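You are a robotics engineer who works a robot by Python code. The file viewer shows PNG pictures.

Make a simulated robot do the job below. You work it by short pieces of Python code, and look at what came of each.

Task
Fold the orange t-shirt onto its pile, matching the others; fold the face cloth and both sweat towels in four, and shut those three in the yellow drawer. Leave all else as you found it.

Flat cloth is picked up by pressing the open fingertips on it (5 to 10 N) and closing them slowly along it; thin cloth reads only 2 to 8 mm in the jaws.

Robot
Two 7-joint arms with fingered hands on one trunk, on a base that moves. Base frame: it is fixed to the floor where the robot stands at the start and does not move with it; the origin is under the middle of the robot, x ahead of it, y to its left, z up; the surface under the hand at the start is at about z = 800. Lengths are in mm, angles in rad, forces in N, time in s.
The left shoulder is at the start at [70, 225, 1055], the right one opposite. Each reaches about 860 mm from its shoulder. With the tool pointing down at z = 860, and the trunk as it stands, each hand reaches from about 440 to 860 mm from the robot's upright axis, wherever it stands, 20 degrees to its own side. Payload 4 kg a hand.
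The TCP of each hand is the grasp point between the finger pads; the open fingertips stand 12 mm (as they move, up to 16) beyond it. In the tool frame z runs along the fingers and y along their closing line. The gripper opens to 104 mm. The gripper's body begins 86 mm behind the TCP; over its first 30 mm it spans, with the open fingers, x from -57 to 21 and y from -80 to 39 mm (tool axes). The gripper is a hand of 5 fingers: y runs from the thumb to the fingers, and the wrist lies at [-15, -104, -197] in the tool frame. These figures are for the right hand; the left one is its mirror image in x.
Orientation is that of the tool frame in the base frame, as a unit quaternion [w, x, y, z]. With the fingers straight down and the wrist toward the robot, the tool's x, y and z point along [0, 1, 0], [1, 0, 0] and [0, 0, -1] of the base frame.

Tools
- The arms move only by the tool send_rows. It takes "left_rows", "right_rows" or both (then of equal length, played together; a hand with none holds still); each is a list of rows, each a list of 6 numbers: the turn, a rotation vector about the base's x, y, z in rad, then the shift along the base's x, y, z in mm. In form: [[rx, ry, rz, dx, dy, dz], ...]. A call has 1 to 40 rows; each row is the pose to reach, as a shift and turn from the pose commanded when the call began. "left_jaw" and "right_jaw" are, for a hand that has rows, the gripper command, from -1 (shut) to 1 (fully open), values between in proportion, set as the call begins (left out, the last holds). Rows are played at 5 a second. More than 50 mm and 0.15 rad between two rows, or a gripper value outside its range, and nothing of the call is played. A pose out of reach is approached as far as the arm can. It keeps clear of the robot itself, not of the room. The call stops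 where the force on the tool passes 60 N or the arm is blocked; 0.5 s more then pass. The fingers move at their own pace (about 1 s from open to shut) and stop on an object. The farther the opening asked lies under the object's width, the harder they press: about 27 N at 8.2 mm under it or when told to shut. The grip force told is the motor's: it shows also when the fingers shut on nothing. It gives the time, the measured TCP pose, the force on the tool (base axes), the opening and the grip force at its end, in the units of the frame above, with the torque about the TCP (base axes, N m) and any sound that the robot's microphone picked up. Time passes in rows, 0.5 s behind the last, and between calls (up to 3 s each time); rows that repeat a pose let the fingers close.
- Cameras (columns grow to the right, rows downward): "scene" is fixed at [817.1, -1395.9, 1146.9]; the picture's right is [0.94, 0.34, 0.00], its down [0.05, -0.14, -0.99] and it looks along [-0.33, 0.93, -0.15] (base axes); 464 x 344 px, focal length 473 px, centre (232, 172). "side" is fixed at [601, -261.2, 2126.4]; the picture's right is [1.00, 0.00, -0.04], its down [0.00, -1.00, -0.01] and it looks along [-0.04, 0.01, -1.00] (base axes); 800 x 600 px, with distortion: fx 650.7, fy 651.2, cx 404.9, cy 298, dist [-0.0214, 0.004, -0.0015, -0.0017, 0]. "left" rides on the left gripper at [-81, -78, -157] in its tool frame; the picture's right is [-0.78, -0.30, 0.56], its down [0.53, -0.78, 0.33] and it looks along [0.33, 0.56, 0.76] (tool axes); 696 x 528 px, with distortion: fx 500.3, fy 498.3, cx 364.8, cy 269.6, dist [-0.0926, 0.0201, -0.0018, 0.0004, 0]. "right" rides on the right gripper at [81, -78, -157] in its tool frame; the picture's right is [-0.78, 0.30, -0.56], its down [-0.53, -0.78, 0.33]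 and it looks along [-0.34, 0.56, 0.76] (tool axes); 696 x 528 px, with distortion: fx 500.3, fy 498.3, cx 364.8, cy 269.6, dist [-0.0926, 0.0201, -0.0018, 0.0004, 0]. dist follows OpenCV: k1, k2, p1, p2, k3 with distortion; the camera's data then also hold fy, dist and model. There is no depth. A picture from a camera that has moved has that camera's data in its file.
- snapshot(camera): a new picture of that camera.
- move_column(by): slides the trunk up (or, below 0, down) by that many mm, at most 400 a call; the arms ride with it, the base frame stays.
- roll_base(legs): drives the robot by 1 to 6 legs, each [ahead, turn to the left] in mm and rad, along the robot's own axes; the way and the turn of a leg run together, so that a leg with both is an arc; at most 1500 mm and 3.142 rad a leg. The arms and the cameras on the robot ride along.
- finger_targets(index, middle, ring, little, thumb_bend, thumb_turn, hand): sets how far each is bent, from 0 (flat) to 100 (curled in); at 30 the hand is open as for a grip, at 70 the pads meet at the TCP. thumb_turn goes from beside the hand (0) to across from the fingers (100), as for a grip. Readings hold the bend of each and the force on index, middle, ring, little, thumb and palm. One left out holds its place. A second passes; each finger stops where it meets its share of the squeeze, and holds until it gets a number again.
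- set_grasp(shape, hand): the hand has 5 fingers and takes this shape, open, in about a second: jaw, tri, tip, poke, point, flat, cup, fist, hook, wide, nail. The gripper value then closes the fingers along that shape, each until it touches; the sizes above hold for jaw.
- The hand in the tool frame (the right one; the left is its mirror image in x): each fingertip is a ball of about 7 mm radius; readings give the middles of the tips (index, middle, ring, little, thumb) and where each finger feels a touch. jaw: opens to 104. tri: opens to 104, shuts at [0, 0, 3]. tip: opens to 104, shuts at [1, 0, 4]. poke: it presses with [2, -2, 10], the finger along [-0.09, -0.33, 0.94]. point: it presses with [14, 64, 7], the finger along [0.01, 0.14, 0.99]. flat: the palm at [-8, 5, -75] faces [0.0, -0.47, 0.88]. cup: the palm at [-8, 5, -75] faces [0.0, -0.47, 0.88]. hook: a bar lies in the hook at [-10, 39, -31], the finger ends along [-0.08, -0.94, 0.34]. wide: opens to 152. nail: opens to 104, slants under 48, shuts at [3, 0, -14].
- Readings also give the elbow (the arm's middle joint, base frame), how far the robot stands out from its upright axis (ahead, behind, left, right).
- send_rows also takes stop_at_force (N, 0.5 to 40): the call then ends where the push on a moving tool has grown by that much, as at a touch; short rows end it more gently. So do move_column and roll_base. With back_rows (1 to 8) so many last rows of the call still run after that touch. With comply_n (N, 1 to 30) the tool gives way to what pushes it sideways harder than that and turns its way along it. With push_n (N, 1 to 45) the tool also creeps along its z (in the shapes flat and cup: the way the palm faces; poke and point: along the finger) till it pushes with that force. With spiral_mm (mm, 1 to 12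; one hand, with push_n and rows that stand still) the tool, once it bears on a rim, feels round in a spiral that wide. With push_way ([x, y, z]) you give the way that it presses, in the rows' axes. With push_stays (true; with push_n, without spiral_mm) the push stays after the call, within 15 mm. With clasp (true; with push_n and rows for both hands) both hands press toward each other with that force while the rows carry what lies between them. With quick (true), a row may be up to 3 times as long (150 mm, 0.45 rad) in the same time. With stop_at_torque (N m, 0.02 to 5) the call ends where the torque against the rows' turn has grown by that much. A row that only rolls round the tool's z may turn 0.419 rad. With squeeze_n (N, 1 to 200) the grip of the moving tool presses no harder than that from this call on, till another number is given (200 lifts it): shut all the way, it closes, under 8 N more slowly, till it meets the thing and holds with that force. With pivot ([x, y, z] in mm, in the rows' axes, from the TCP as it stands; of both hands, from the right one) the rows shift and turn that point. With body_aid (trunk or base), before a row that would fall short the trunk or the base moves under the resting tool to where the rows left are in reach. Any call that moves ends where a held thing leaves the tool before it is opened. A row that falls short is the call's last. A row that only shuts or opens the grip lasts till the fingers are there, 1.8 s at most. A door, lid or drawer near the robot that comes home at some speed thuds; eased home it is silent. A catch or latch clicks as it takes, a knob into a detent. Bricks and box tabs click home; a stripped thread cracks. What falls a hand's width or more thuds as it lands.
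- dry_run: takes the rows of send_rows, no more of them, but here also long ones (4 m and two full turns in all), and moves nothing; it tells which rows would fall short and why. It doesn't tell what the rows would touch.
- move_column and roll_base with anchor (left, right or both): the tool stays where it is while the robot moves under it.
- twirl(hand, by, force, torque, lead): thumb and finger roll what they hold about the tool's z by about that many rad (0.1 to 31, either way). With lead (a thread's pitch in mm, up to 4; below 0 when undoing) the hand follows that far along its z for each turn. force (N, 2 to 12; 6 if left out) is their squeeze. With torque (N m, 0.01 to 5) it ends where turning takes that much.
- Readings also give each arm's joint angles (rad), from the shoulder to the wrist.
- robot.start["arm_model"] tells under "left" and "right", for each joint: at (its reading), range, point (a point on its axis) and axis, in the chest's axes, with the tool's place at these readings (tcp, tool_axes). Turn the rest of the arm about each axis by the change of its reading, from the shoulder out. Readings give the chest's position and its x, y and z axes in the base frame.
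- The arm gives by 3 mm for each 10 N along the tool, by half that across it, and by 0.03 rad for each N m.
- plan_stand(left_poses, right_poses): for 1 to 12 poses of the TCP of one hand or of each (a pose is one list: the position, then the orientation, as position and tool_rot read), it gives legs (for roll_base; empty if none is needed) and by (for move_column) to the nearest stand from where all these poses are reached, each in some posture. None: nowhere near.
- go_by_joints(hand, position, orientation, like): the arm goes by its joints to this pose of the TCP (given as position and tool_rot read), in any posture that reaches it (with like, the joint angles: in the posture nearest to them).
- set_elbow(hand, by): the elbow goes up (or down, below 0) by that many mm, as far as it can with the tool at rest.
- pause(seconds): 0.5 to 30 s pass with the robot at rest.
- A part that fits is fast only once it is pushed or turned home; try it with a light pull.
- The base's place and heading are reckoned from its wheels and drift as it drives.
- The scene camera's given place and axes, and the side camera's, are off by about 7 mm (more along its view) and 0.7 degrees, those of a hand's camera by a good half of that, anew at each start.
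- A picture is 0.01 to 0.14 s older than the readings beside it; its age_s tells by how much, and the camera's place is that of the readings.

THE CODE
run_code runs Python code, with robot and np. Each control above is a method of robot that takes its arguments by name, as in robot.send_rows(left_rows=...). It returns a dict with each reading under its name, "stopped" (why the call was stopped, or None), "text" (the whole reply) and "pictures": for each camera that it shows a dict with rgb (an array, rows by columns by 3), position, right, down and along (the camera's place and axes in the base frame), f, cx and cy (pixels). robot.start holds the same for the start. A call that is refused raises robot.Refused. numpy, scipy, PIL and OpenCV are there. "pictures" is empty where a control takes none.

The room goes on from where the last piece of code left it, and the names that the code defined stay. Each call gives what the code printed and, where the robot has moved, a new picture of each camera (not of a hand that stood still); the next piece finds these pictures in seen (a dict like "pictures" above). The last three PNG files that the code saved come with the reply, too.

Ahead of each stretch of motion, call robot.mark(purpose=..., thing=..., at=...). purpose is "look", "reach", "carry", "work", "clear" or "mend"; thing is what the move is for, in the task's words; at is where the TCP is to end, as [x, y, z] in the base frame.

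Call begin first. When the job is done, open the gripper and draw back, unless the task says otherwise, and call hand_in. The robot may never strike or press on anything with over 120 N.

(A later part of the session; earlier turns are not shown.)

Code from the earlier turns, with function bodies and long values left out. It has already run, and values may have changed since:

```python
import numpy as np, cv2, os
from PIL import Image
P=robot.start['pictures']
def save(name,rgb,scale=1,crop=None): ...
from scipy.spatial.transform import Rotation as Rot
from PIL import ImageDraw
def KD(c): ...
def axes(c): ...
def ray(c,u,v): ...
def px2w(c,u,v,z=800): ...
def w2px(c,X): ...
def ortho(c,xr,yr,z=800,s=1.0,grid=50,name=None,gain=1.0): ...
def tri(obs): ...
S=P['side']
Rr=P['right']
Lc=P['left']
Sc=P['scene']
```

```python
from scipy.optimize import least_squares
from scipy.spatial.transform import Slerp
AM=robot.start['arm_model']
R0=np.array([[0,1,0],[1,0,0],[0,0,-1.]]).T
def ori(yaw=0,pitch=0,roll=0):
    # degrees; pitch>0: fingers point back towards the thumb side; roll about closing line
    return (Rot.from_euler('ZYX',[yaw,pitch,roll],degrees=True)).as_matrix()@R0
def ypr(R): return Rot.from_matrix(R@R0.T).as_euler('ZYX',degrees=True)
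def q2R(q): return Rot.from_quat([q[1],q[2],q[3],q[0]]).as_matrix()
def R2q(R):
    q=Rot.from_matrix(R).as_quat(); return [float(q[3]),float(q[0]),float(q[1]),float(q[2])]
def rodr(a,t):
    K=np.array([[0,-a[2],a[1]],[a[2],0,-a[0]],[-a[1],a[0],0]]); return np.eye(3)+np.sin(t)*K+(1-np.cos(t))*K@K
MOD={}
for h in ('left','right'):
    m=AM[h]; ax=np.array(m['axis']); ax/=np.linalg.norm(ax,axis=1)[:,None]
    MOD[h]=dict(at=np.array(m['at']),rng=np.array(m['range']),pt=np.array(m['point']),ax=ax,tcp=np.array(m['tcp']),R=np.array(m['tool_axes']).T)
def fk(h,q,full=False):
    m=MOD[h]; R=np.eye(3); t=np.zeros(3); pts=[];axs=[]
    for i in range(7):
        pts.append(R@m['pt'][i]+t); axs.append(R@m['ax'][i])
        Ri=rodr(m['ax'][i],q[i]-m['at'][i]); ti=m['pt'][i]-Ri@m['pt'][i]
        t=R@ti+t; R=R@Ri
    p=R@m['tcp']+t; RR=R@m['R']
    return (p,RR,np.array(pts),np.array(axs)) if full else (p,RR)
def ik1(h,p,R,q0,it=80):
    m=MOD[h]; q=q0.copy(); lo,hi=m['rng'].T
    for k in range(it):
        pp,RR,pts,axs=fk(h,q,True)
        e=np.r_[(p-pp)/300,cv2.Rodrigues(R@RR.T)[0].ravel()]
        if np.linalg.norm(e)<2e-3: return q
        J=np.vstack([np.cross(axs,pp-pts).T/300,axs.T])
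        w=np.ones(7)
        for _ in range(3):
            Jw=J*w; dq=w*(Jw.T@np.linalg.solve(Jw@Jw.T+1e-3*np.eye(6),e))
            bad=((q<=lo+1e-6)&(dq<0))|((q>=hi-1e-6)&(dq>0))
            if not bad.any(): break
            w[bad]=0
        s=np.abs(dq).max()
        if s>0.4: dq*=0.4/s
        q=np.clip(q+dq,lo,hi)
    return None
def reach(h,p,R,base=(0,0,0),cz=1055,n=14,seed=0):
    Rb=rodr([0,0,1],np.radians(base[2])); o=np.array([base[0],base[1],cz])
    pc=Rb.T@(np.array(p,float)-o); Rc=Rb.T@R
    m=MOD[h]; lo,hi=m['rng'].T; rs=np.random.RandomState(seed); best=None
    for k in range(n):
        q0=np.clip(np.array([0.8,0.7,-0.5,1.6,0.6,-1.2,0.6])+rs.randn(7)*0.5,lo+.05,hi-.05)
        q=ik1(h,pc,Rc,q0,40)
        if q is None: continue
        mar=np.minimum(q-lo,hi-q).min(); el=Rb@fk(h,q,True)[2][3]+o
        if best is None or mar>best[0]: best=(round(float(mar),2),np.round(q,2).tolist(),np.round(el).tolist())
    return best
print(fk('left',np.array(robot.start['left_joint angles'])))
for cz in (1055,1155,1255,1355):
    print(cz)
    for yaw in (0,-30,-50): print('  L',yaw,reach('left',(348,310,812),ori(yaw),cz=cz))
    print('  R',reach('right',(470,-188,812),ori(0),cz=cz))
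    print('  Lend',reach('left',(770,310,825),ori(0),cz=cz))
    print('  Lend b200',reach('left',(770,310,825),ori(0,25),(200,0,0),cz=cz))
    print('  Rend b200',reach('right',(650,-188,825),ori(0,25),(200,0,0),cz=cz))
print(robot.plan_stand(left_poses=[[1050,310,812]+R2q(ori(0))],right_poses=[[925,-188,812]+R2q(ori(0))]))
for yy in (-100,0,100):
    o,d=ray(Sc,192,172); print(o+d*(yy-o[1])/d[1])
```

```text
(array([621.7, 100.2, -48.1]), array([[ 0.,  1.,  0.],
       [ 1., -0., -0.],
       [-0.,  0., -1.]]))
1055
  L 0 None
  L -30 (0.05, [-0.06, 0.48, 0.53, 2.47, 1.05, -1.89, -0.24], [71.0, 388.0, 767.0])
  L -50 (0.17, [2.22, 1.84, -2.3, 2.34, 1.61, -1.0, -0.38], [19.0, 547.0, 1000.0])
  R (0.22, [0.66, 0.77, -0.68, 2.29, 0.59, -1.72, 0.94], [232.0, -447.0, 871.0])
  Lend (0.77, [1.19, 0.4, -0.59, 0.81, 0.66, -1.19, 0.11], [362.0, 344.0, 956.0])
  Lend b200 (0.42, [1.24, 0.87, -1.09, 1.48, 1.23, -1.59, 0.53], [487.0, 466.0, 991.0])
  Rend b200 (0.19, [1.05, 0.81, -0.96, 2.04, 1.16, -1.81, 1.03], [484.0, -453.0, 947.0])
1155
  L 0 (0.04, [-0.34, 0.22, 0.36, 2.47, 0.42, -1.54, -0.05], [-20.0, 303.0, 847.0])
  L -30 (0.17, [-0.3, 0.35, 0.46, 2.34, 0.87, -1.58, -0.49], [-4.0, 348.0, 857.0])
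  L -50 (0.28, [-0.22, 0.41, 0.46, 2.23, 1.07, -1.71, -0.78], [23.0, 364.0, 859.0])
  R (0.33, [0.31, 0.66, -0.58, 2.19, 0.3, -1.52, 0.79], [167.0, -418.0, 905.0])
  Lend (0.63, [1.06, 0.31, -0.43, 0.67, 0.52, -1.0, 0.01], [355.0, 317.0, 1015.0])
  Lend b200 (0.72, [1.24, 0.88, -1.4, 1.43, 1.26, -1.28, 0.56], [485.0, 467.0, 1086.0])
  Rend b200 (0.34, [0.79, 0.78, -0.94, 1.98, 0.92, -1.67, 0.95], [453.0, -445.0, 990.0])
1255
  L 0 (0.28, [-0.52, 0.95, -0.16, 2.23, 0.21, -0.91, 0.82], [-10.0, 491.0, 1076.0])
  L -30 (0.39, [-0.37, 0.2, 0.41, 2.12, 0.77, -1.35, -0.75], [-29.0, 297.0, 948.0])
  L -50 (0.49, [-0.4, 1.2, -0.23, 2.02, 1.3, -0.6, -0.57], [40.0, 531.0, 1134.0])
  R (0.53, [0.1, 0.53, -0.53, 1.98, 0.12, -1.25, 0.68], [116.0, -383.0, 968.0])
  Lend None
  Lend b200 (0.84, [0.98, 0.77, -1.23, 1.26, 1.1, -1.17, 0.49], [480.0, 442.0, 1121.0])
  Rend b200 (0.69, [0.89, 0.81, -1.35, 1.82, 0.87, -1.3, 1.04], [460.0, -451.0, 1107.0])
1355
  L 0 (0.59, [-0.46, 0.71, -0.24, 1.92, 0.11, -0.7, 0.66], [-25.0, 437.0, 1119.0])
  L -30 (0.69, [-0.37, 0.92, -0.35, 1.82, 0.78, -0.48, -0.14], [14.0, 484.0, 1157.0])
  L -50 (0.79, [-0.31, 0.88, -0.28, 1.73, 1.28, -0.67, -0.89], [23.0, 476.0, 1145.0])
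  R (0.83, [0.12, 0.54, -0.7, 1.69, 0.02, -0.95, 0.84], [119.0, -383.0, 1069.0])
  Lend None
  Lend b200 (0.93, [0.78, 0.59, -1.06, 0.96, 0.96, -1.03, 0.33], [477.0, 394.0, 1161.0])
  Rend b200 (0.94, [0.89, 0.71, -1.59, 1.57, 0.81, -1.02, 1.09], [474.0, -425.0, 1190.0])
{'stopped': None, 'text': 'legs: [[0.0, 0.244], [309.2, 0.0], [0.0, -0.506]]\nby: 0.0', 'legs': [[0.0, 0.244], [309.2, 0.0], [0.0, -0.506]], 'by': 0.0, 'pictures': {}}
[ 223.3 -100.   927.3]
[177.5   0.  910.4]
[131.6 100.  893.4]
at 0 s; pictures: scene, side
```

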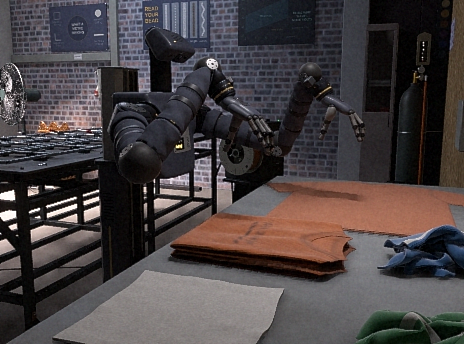

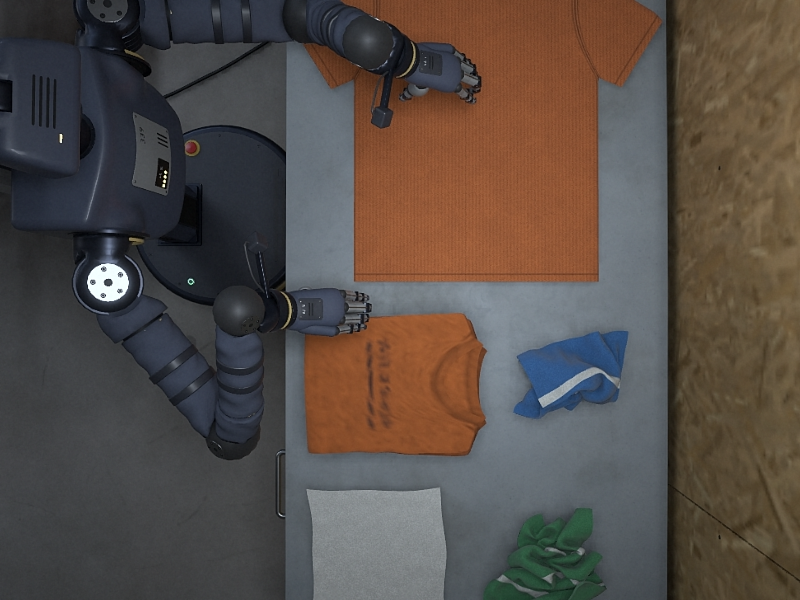

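```python
from scipy.interpolate import CubicSpline, PchipInterpolator
from scipy.spatial.transform import RotationSpline
ST=dict(robot.start)
LOG=[]
def upd(r,show=True):
    global ST
    for k,v in r.items():
        if k not in ('pictures','text'): ST[k]=v
    LOG.append(r.get('text'))
    if show: brief(r)
    return r
def brief(r=None):
    print('t',ST['t'],'stopped:',ST['stopped'],'base',ST['robot x, y, heading'],'chest z',ST['chest position'][2])
    for h in ('left','right'):
        print(' ',h[0].upper(),np.array(ST[h+'_position']),'ypr',ypr(q2R(ST[h+'_tool_rot'])),'F',np.array(ST[h+'_force']),'gap',ST[h+'_finger_gap'],'grip',ST[h+'_grip_force'],'ff',ST[h+'_finger forces'],'elb',ST[h+'_elbow'])
    if r is not None:
        known=('t:','left_','right_','trunk travel','robot x','stands out','chest ')
        ex=[l for l in r['text'].split('\n') if l and not l.startswith(known)]
        if ex: print('  >>',' | '.join(ex))
def pose(h): return np.array(ST[h+'_position'],float),q2R(ST[h+'_tool_rot'])
def jaw(g): return float(np.clip(g/52.0-1,-1,1))
def curve(h,wps,start=None):
    p0,R_0=start if start is not None else pose(h)
    ps=[p0];Rs=[R_0]
    for w in wps:
        if isinstance(w,tuple) and len(w)==2: p,R=w
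        else: p,R=w,None
        ps.append(np.array(p,float)); Rs.append(Rs[-1] if R is None else R)
    return np.array(ps),Rs
def mkrows(L=None,R=None,step=40,astep=0.12,n=None,ease=True,hold=0,lin=False):
    cs={}
    for h,w in (('left',L),('right',R)):
        if w is not None: cs[h]=curve(h,w)
    def seglen(ps,Rs):
        return np.array([max(np.linalg.norm(ps[i+1]-ps[i])/step,np.linalg.norm(Rot.from_matrix(Rs[i+1]@Rs[i].T).as_rotvec())/astep,1e-3) for i in range(len(ps)-1)])
    sl={h:seglen(*c) for h,c in cs.items()}
    if len(cs)==2 and len(sl['left'])==len(sl['right']):
        m=np.maximum(sl['left'],sl['right']); sl={'left':m,'right':m}
    N=n or max(2,int(np.ceil(max(s.sum() for s in sl.values())*(1.15 if ease else 1)))+(1 if ease else 0))
    while True:
        u=np.arange(1,N+1)/N
        if ease:
            a=min(0.3,2.0/N); tt=np.linspace(0,1,1001); v=np.minimum(1,np.minimum(tt,1-tt)/a+0.25); c=np.r_[0,np.cumsum((v[1:]+v[:-1])/2)]; u=np.interp(u,tt,c/c[-1])
        out={};ok=True
        for h,(ps,Rs) in cs.items():
            s=np.r_[0,np.cumsum(sl[h])]; s/=s[-1]
            pp=np.stack([np.interp(u,s,ps[:,k]) for k in range(3)],1) if (lin or len(ps)==2) else PchipInterpolator(s,ps)(u)
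            rr=Slerp(s,Rot.from_matrix(np.array(Rs)))(np.clip(u,0,1))
            rv=(rr*Rot.from_matrix(Rs[0]).inv())
            rows=np.c_[rv.as_rotvec(),pp-ps[0]]
            dp=np.linalg.norm(np.diff(np.vstack([np.zeros(3),rows[:,3:]]),axis=0),axis=1).max()
            al=Rot.concatenate([Rot.identity(),rv]); da=(al[1:]*al[:-1].inv()).magnitude().max()
            if dp>49 or da>0.147: ok=False
            out[h+'_rows']=[[round(float(x),4) for x in r] for r in rows]
            out[h+'_rows']+= [out[h+'_rows'][-1]]*hold
        if ok: return out
        N+=1
def dry(L=None,R=None,**k):
    rows=mkrows(L,R,**k); r=robot.dry_run(**rows); print('dry',len(list(rows.values())[0]),'rows:',r['text']); return r
def go(L=None,R=None,lg=None,rg=None,step=40,astep=0.12,n=None,ease=True,hold=0,lin=False,show=True,**kw):
    rows=mkrows(L,R,step,astep,n,ease,hold,lin)
    if lg is not None: kw['left_jaw']=jaw(lg)
    if rg is not None: kw['right_jaw']=jaw(rg)
    N=len(list(rows.values())[0]); assert N<=40,N
    return upd(robot.send_rows(**rows,**kw),show)
def still(hands,n,lg=None,rg=None,dz=0,show=True,**kw):
    rows={h+'_rows':[[0,0,0,0,0,dz*(i+1)/n] for i in range(n)] for h in hands}
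    if lg is not None: kw['left_jaw']=jaw(lg)
    if rg is not None: kw['right_jaw']=jaw(rg)
    return upd(robot.send_rows(**rows,**kw),show)
def snap(c): return robot.snapshot(camera=c)['pictures'][c]
def mark(purpose,thing,at): robot.mark(purpose=purpose,thing=thing,at=[float(x) for x in at])
BOTH=('left','right')
mark('reach','orange t-shirt',(345,312,812))
r=upd(robot.move_column(by=170,anchor='both'))
Lw=[((440,270,950),ori(-22)),((338,315,880),ori(-40))]
Rw=[((462,-200,900),ori(0)),((468,-188,850),ori(0))]
d=dry(Lw,Rw)
```

```text
t 3.1 stopped: None base [-0.4, 1.1, 0.001] chest z 1222.4
  L [ 622.4  100.6 1005.1] ypr [-0.   0.1 -0.1] F [-0.7  0.  -0.4] gap 103.8 grip 0.1 ff [0.1, 0.1, 0.0, 0.0, 0.0, 0.1] elb [329.0, 288.0, 1027.0]
  R [ 436.5 -253.9 1000.8] ypr [ 0.  -0.2  0. ] F [2.4 0.2 0.8] gap 103.5 grip 0.0 ff [0.1, 0.0, 0.0, 0.1, 0.0, 0.1] elb [170.0, -516.0, 1101.0]
dry 13 rows: every row is in reach
left fingertips at the last pose, as now bent (base frame): [[378.0, 273.0, 878.0], [390.0, 286.0, 877.0], [401.0, 298.0, 881.0], [409.0, 311.0, 900.0], [292.0, 353.0, 879.0]]
right fingertips at the last pose, as now bent (base frame): [[526.0, -182.0, 848.0], [527.0, -199.0, 847.0], [527.0, -216.0, 851.0], [525.0, -231.0, 870.0], [409.0, -188.0, 849.0]]
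at 3 s; pictures: scene, side
```

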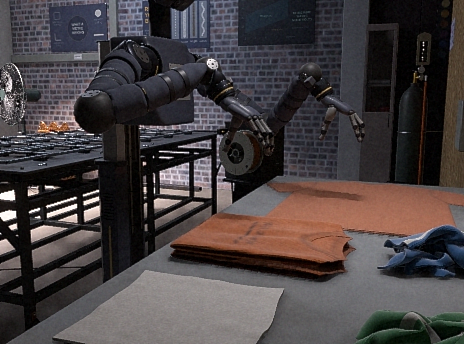

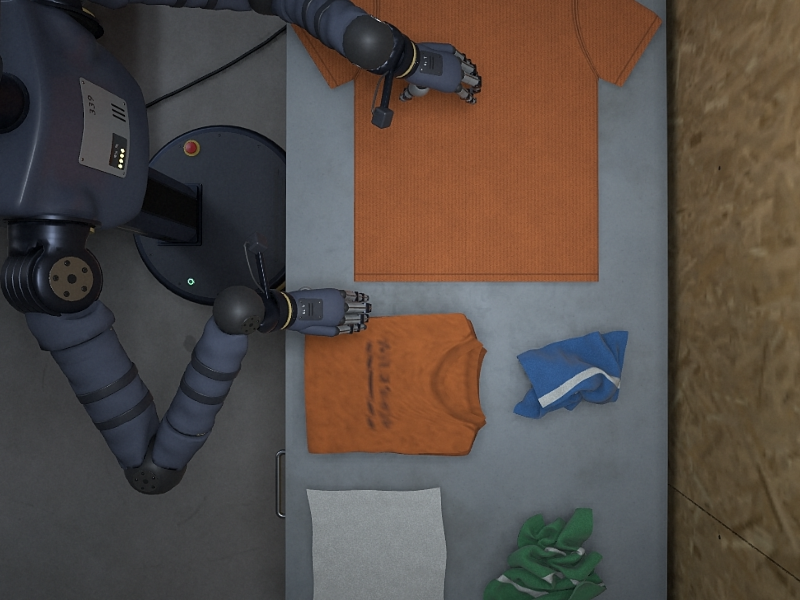

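```python
r=go(Lw,Rw,lg=40,rg=36)
print(ST['left_fingertips'],ST['right_fingertips'])
print(ST['left_joint angles'],ST['right_joint angles'])
```

```text
t 6.1 stopped: None base [-0.4, 1.1, 0.001] chest z 1224.4
  L [338.  315.3 881. ] ypr [-39.9  -0.2  -0.2] F [-1.9  0.2 -0.9] gap 40.8 grip 0.0 ff [0.0, 0.0, 0.0, 0.0, 0.0, 0.0] elb [-29.0, 475.0, 1032.0]
  R [ 467.9 -187.6  850.7] ypr [ 0.  -0.2  0. ] F [ 1.3 -1.3  1.3] gap 35.8 grip 0.1 ff [0.0, 0.0, 0.0, 0.0, 0.0, 0.0] elb [182.0, -453.0, 1013.0]
  >> left joints allow a turn about the tool's z of: [3.491, -0.698] | right joints allow a turn about the tool's z of: [0.873, -4.014]
[[-6.4, 26.4, 3.9], [11.2, 27.6, 2.9], [27.1, 27.8, 0.9], [42.9, 28.9, -11.6], [-0.4, -28.0, 2.8]] [[6.2, 25.3, 4.4], [-10.8, 25.7, 3.4], [-27.0, 25.1, -0.4], [-43.1, 28.4, -12.0], [0.1, -26.1, 3.0]]
[-0.562, 0.834, 0.387, 2.299, 1.173, -1.157, -0.412] [0.433, 0.806, -0.853, 2.14, 0.314, -1.368, 1.007]
at 6 s; pictures: scene, right, left, side
```

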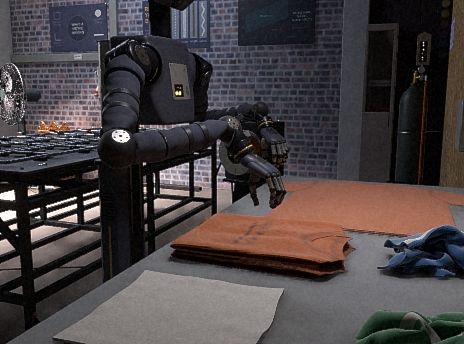

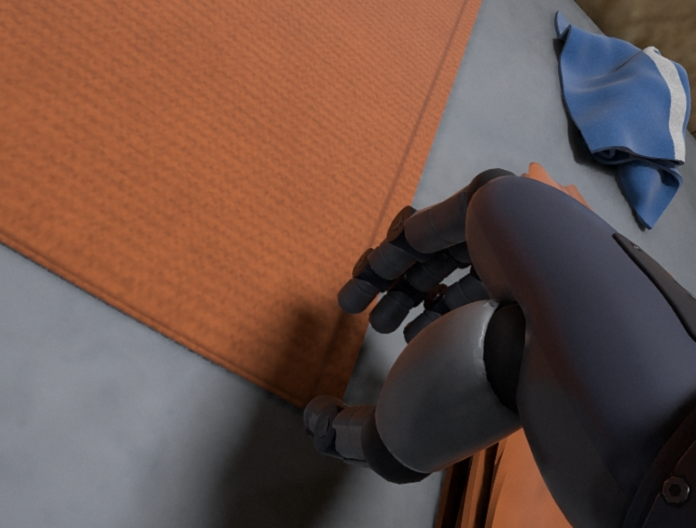

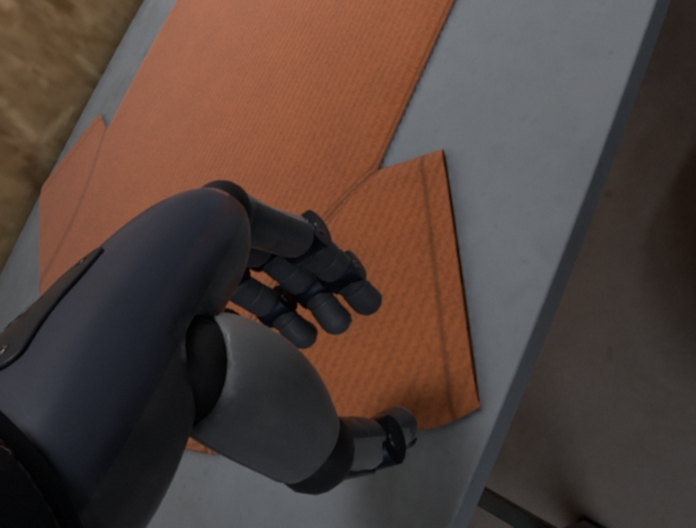

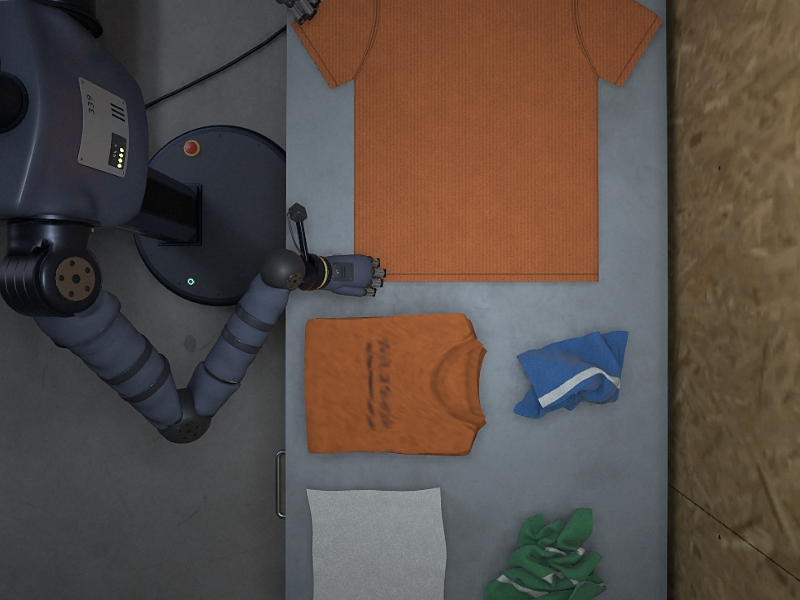

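```python
L1=seen['left'];R1=seen['right'];S1=seen['side']
save('o1.png',np.clip(L1['rgb']*2.5,0,255),2)
ortho(L1,(100,1000),(-700,700),z=0,s=0.8,name='o2.png',gain=3)
for z in (800,805):
    print('z',z,'sleeve tip',px2w(L1,480,409,z),'cuff2',px2w(L1,443,150,z),'pit',px2w(L1,380,168,z),'edge',px2w(L1,560,255,z))
print(tri([(L1,443,150),(S1,333,88)]),tri([(L1,480,409),(S1,291,22)]))
print(tri([(R1,556,12),(S1,627.5,331)]))
print(px2w(R1,0,241,803),px2w(R1,300,407,803),px2w(R1,482,0,803),px2w(R1,345,395,803))
print('leg',[px2w(L1,579,517,z) for z in (0,100)],[px2w(L1,486,490,z) for z in (0,100,200)])
```

```text
z 800 sleeve tip [323.8 319.2 800. ] cuff2 [410.  184.5 800. ] pit [452.8 203.4 800. ] edge [315.8 233.2 800. ]
z 805 sleeve tip [321.7 318.9 805. ] cuff2 [406.1 187.  805. ] pit [448.  205.5 805. ] edge [314.  234.7 805. ]
(array([406.6, 185.7, 803.4]), [array([ 1.2, -0.7]), array([ 0.3, -0.3])]) (array([319.9, 319.2, 810.6]), [array([-1.3,  0.8]), array([-0.2,  0.3])])
(array([1004.2, -309.7,  803.9]), [array([1.1, 1.7]), array([ 0.4, -1.1])])
[454.8 -55.2 803. ] [ 455.5 -191.2  803. ] [ 883.6 -210.9  803. ] [ 471.  -210.5  803. ]
leg [array([391.2, 467.1,   0. ]), array([375.4, 451.5, 100. ])] [array([569.4, 509.5,   0. ]), array([536.4, 489.8, 100. ]), array([503.4, 470.1, 200. ])]
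at 6 s; pictures: o1.png, o2.png
```

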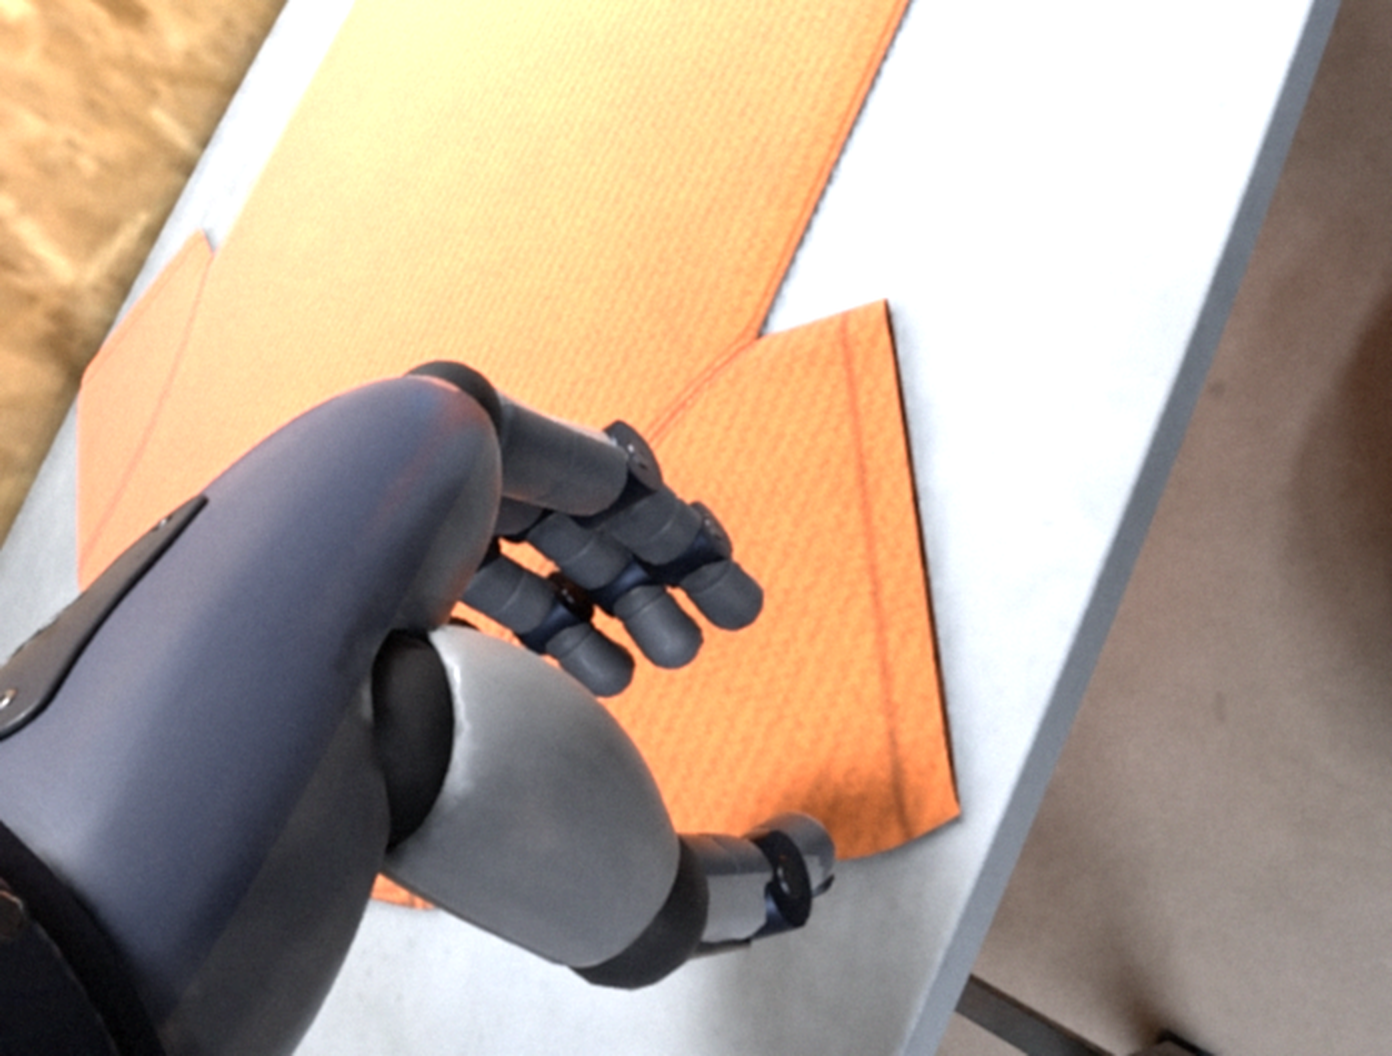

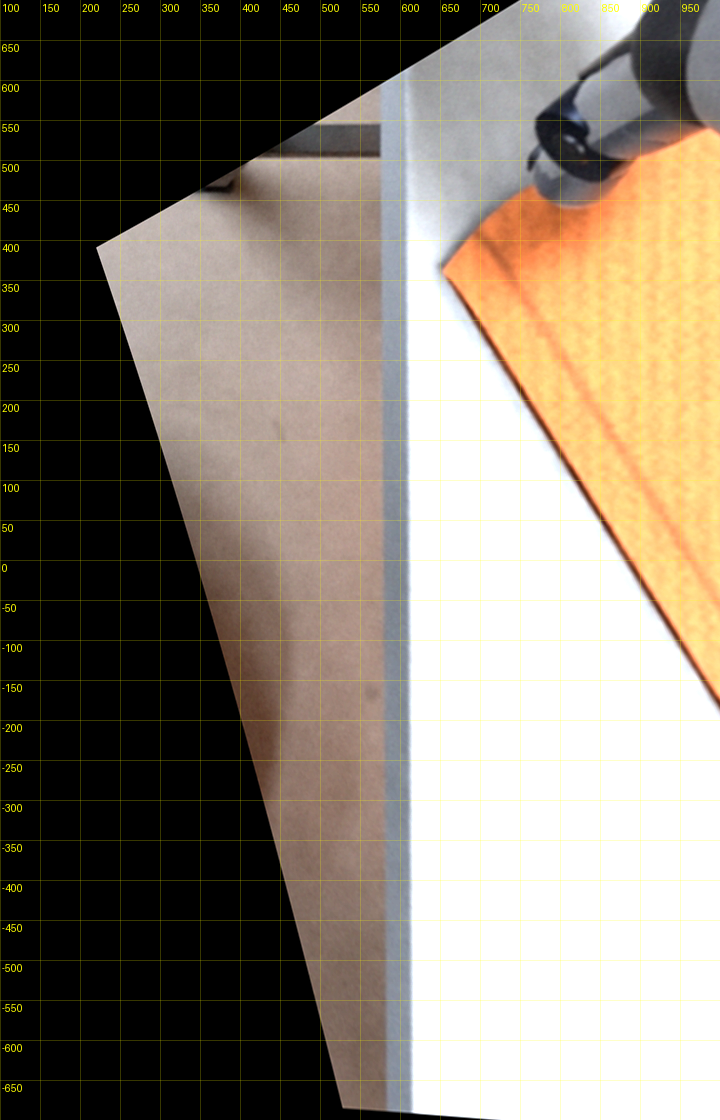

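```python
r=go([((353,311,822),ori(-20))],[((476,-186,822),ori(0))],rg=32,step=25)
r=still(BOTH,6,push_n=7)
print(ST['left_fingertips'],ST['right_fingertips'])
a=r['pictures']
r=still(BOTH,10,lg=0,rg=0,push_n=7,squeeze_n=7)
print(ST['left_fingertips'],ST['right_fingertips'])
if a:
    save('o1.png',np.hstack([a['left']['rgb'],a['right']['rgb']]))
```

```text
t 7.6 stopped: None base [-0.4, 1.1, 0.001] chest z 1224.4
  L [352.7 310.6 821.7] ypr [-20.4   0.2  -0.1] F [ 0.  -0.2  1.1] gap 40.8 grip 0.1 ff [0.0, 0.0, 0.0, 0.1, 0.0, 0.0] elb [-42.0, 423.0, 985.0]
  R [ 475.8 -185.4  821.7] ypr [ 0.  -0.2  0. ] F [ 1.8 -2.4  1.1] gap 33.8 grip 0.0 ff [0.1, 0.1, 0.0, 0.1, 0.0, 0.0] elb [180.0, -445.0, 1003.0]
  >> left joints allow a turn about the tool's z of: [3.84, -1.396] | right joints allow a turn about the tool's z of: [1.396, -4.014]
t 9.3 stopped: None base [-0.4, 1.1, 0.001] chest z 1224.4
  L [353.  310.4 812.7] ypr [-20.4  -0.2   0.1] F [-0.6  0.7  6.2] gap 40.2 grip 0.0 ff [0.1, 0.1, 0.1, 0.1, 0.0, 0.1] elb [-44.0, 420.0, 983.0]
  R [ 475.8 -185.6  814.4] ypr [-0.   0.2 -0.2] F [ 1.8 -1.7  3. ] gap 34.0 grip 0.0 ff [0.0, 0.0, 0.0, 0.0, 0.1, 0.0] elb [179.0, -443.0, 1001.0]
  >> left joints allow a turn about the tool's z of: [3.84, -1.396] | right joints allow a turn about the tool's z of: [1.047, -4.014]
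[[-6.4, 26.4, 3.9], [10.8, 27.0, 4.0], [27.1, 27.8, 0.9], [42.9, 28.9, -11.6], [-0.4, -28.0, 2.8]] [[6.1, 23.6, 4.0], [-11.3, 23.0, 3.2], [-26.5, 23.3, -0.1], [-42.9, 26.0, -11.5], [0.3, -24.0, 2.3]]
t 12.4 stopped: None base [-0.4, 1.1, 0.001] chest z 1224.4
  L [353.5 310.1 813.1] ypr [-20.   -0.1   0.2] F [ 0.  -0.2  7.7] gap 0.0 grip 6.9 ff [0.1, 0.0, 0.1, 0.1, 0.0, 0.1] elb [-43.0, 419.0, 982.0]
  R [ 475.9 -186.1  814.8] ypr [-0.   0.1 -0.1] F [2.2 0.1 7. ] gap 0.0 grip 6.8 ff [0.0, 0.0, 0.0, 0.0, 0.1, 0.0] elb [179.0, -443.0, 1001.0]
  >> left joints allow a turn about the tool's z of: [3.84, -1.396] | right joints allow a turn about the tool's z of: [1.047, -4.014]
[[-7.5, 3.4, 4.9], [11.2, 2.7, 4.0], [26.9, -0.2, 1.0], [43.1, 1.9, -11.9], [-0.5, -9.7, 4.0]] [[6.9, 3.9, 3.6], [-10.7, 3.7, 3.8], [-27.1, 0.6, 1.1], [-43.3, 1.9, -11.4], [-0.3, -10.8, 4.1]]
at 12 s; pictures: scene, right, left, side
```

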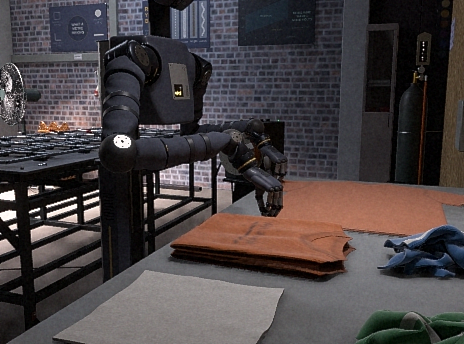

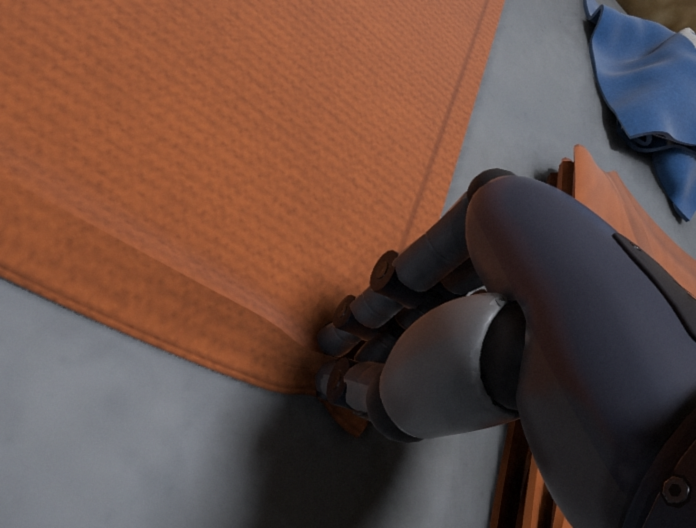

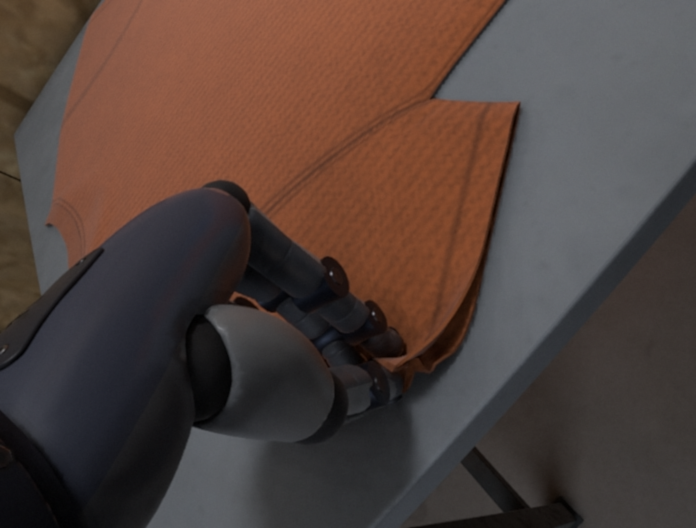

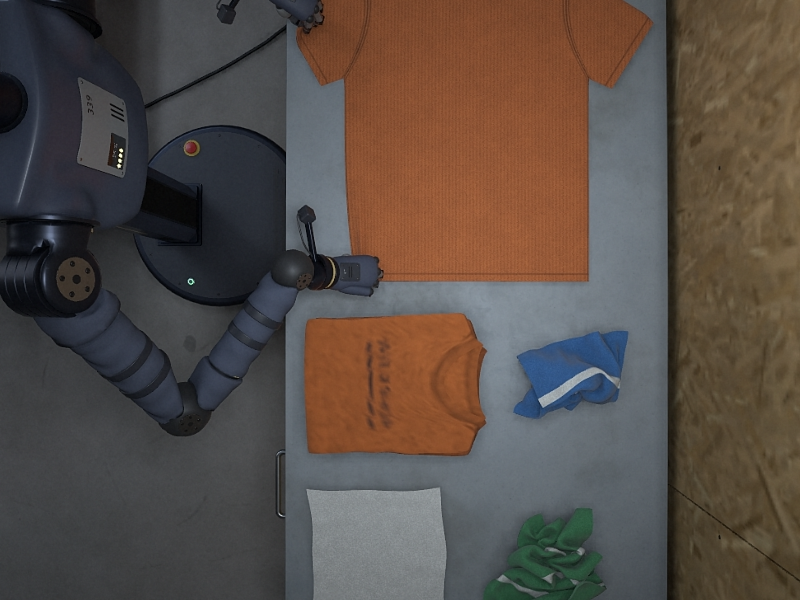

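```python
mark('work','orange t-shirt',(720,305,830))
Lw=[((385,309,860),ori(-16,3)),((455,307,925),ori(-10,9)),((535,305,955),ori(-3,15))]
Rw=[((485,-186,835),ori(0,3)),((508,-186,856),ori(0,9)),((538,-186,866),ori(0,15))]
d=dry(Lw,Rw,step=22)
if 'every row' in d['text']:
    r=go(Lw,Rw,step=22)
```

```text
dry 14 rows: every row is in reach
left fingertips at the last pose, as now bent (base frame): [[536.0, 298.0, 946.0], [536.0, 316.0, 946.0], [535.0, 333.0, 950.0], [541.0, 348.0, 962.0], [523.0, 306.0, 950.0]]
right fingertips at the last pose, as now bent (base frame): [[541.0, -179.0, 859.0], [541.0, -197.0, 859.0], [538.0, -213.0, 863.0], [543.0, -229.0, 875.0], [526.0, -186.0, 863.0]]
t 15.7 stopped: None base [-0.4, 1.1, 0.001] chest z 1224.4
  L [534.6 305.3 951.1] ypr [-3.1 15.5  0.1] F [-3.8  1.8  0.6] gap 0.0 grip 6.7 ff [0.0, 0.0, 0.1, 0.1, 0.0, 0.1] elb [237.0, 410.0, 1007.0]
  R [ 538.4 -185.8  863.1] ypr [ 0. 15.  0.] F [0.5 0.1 0.6] gap 0.0 grip 7.0 ff [0.1, 0.0, 0.0, 0.0, 0.0, 0.0] elb [261.0, -404.0, 1022.0]
  >> left joints allow a turn about the tool's z of: [2.094, -2.793] | right joints allow a turn about the tool's z of: [2.443, -2.443]
at 16 s; pictures: scene, right, left, side
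```

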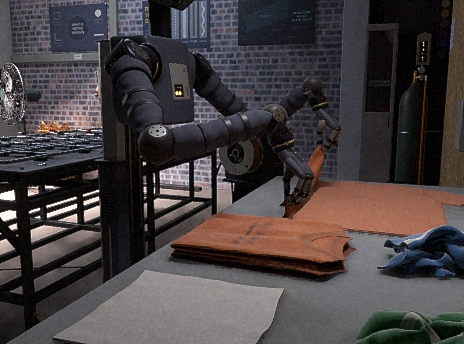

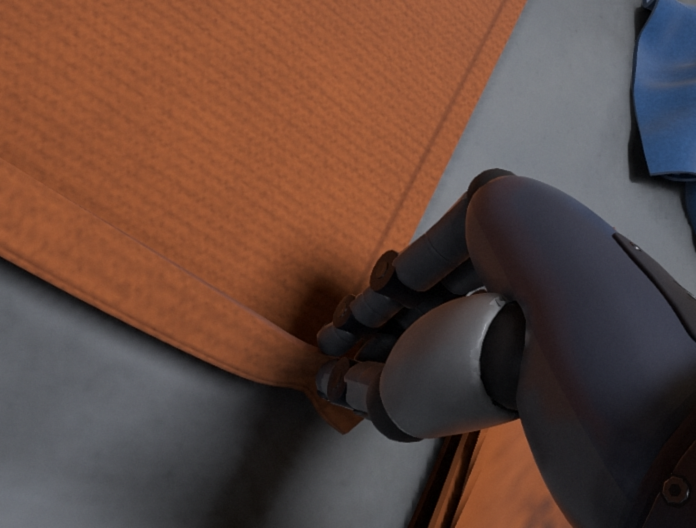

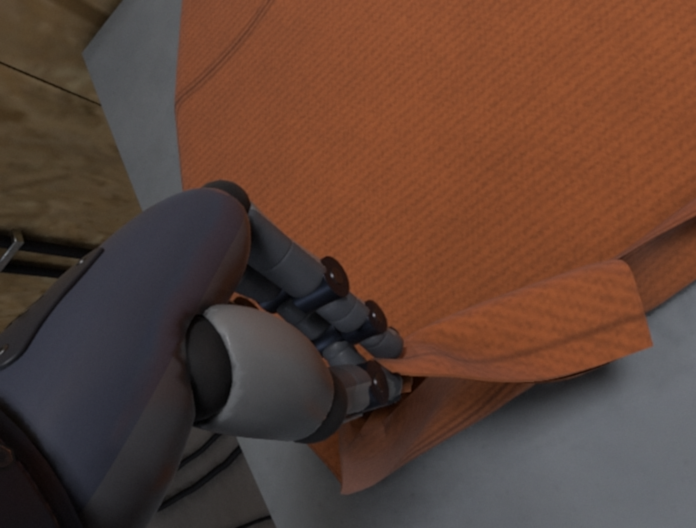

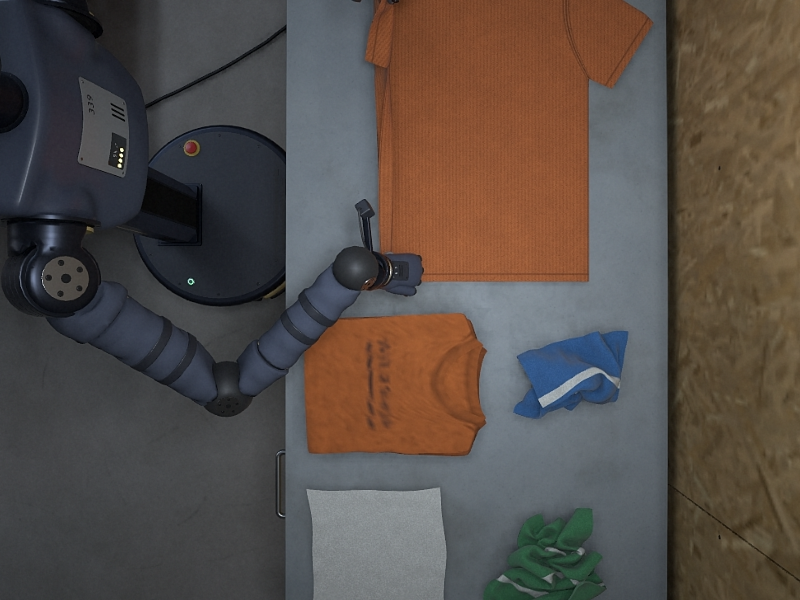

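```python
r=upd(robot.roll_base(legs=[[130,0]],anchor='both'))
Lw=[((615,304,930),ori(2,21)),((685,303,880),ori(7,27)),((718,302,838),ori(10,30))]
Rw=[((565,-186,860),ori(0,21)),((590,-186,846),ori(0,27)),((604,-186,830),ori(0,30))]
d=dry(Lw,Rw,step=22)
if 'every row' in d['text']:
    r=go(Lw,Rw,step=22)
```

```text
t 22.2 stopped: None base [133.6, 0.4, 0.001] chest z 1225.1
  L [537.5 306.6 950.1] ypr [-3.  15.4 -0.1] F [-2.4  1.3  1.7] gap 0.0 grip 6.8 ff [0.0, 0.0, 0.0, 0.0, 0.0, 0.0] elb [269.0, 441.0, 984.0]
  R [ 541.9 -185.1  863.2] ypr [-0.1 15.2 -0.3] F [ 0.8 -0.7  1.6] gap 0.0 grip 6.4 ff [0.0, 0.0, 0.0, 0.1, 0.0, 0.1] elb [324.0, -454.0, 1020.0]
dry 13 rows: every row is in reach
left fingertips at the last pose, as now bent (base frame): [[720.0, 295.0, 833.0], [716.0, 313.0, 833.0], [712.0, 329.0, 838.0], [718.0, 346.0, 848.0], [708.0, 301.0, 839.0]]
right fingertips at the last pose, as now bent (base frame): [[604.0, -179.0, 824.0], [605.0, -197.0, 825.0], [603.0, -213.0, 829.0], [611.0, -229.0, 840.0], [593.0, -186.0, 832.0]]
t 25.6 stopped: None base [133.4, 0.4, 0.001] chest z 1225.1
  L [716.9 301.8 838.3] ypr [10.1 30.1  0. ] F [-3.2  3.   2.6] gap 0.0 grip 7.4 ff [0.0, 0.0, 0.1, 0.0, 0.0, 0.1] elb [420.0, 379.0, 1029.0]
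  R [ 603.6 -185.8  830. ] ypr [ 0.3 29.9  0.3] F [-2.3 -1.   3.3] gap 0.0 grip 7.3 ff [0.0, 0.0, 0.0, 0.1, 0.0, 0.0] elb [381.0, -406.0, 1014.0]
  >> left joints allow a turn about the tool's z of: [1.222, -1.396] | right joints allow a turn about the tool's z of: [2.443, -2.269]
at 26 s; pictures: scene, right, left, side
```

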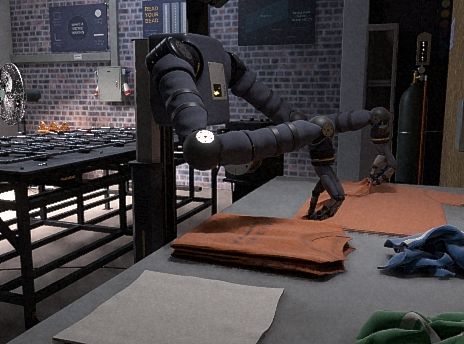

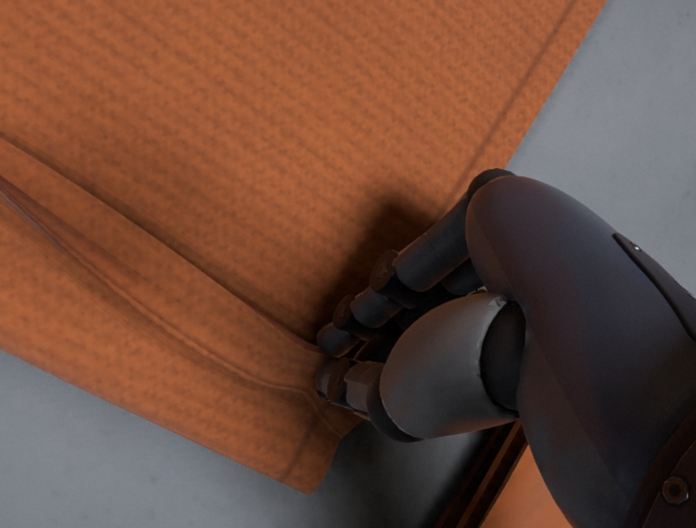

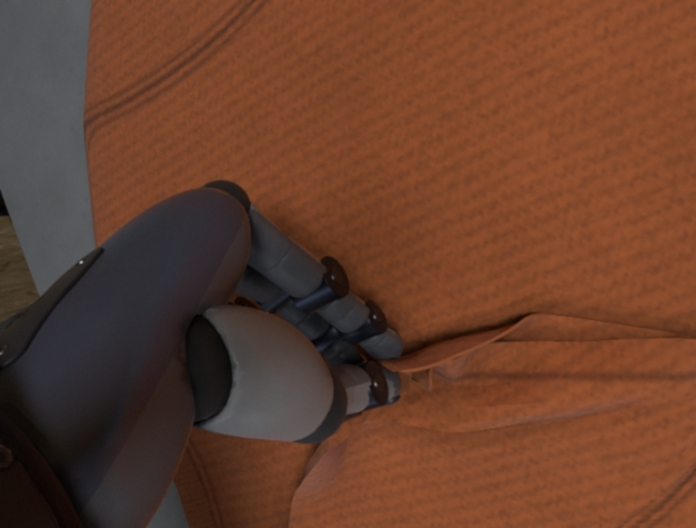

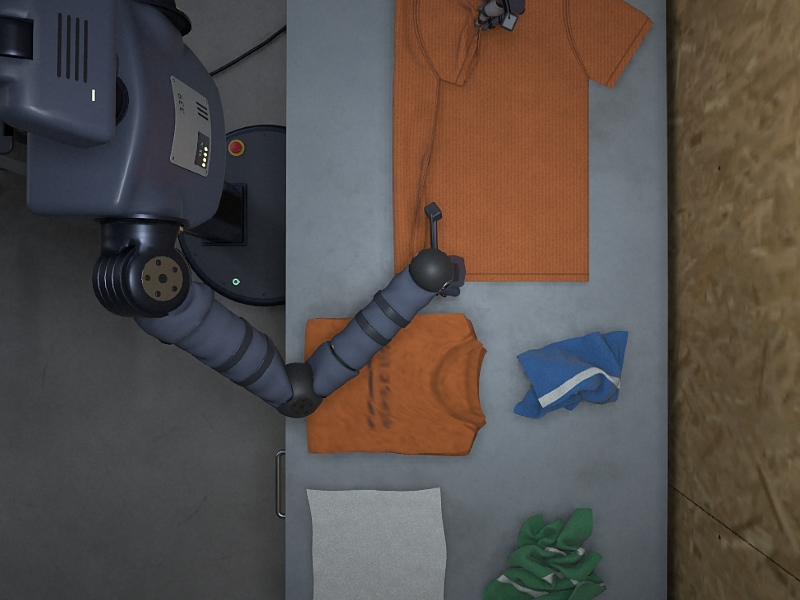

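```python
S2=seen['side']
ortho(S2,(400,1100),(-300,380),z=808,s=1.8,name='o1.png',gain=1.3)
ortho(seen['right'],(450,800),(-280,50),z=810,s=3,name='o2.png',gain=1.3)
ortho(seen['left'],(500,950),(100,560),z=808,s=2.2,name='o3.png',gain=1.3)
```

```text
at 26 s; pictures: o1.png, o2.png, o3.png
```

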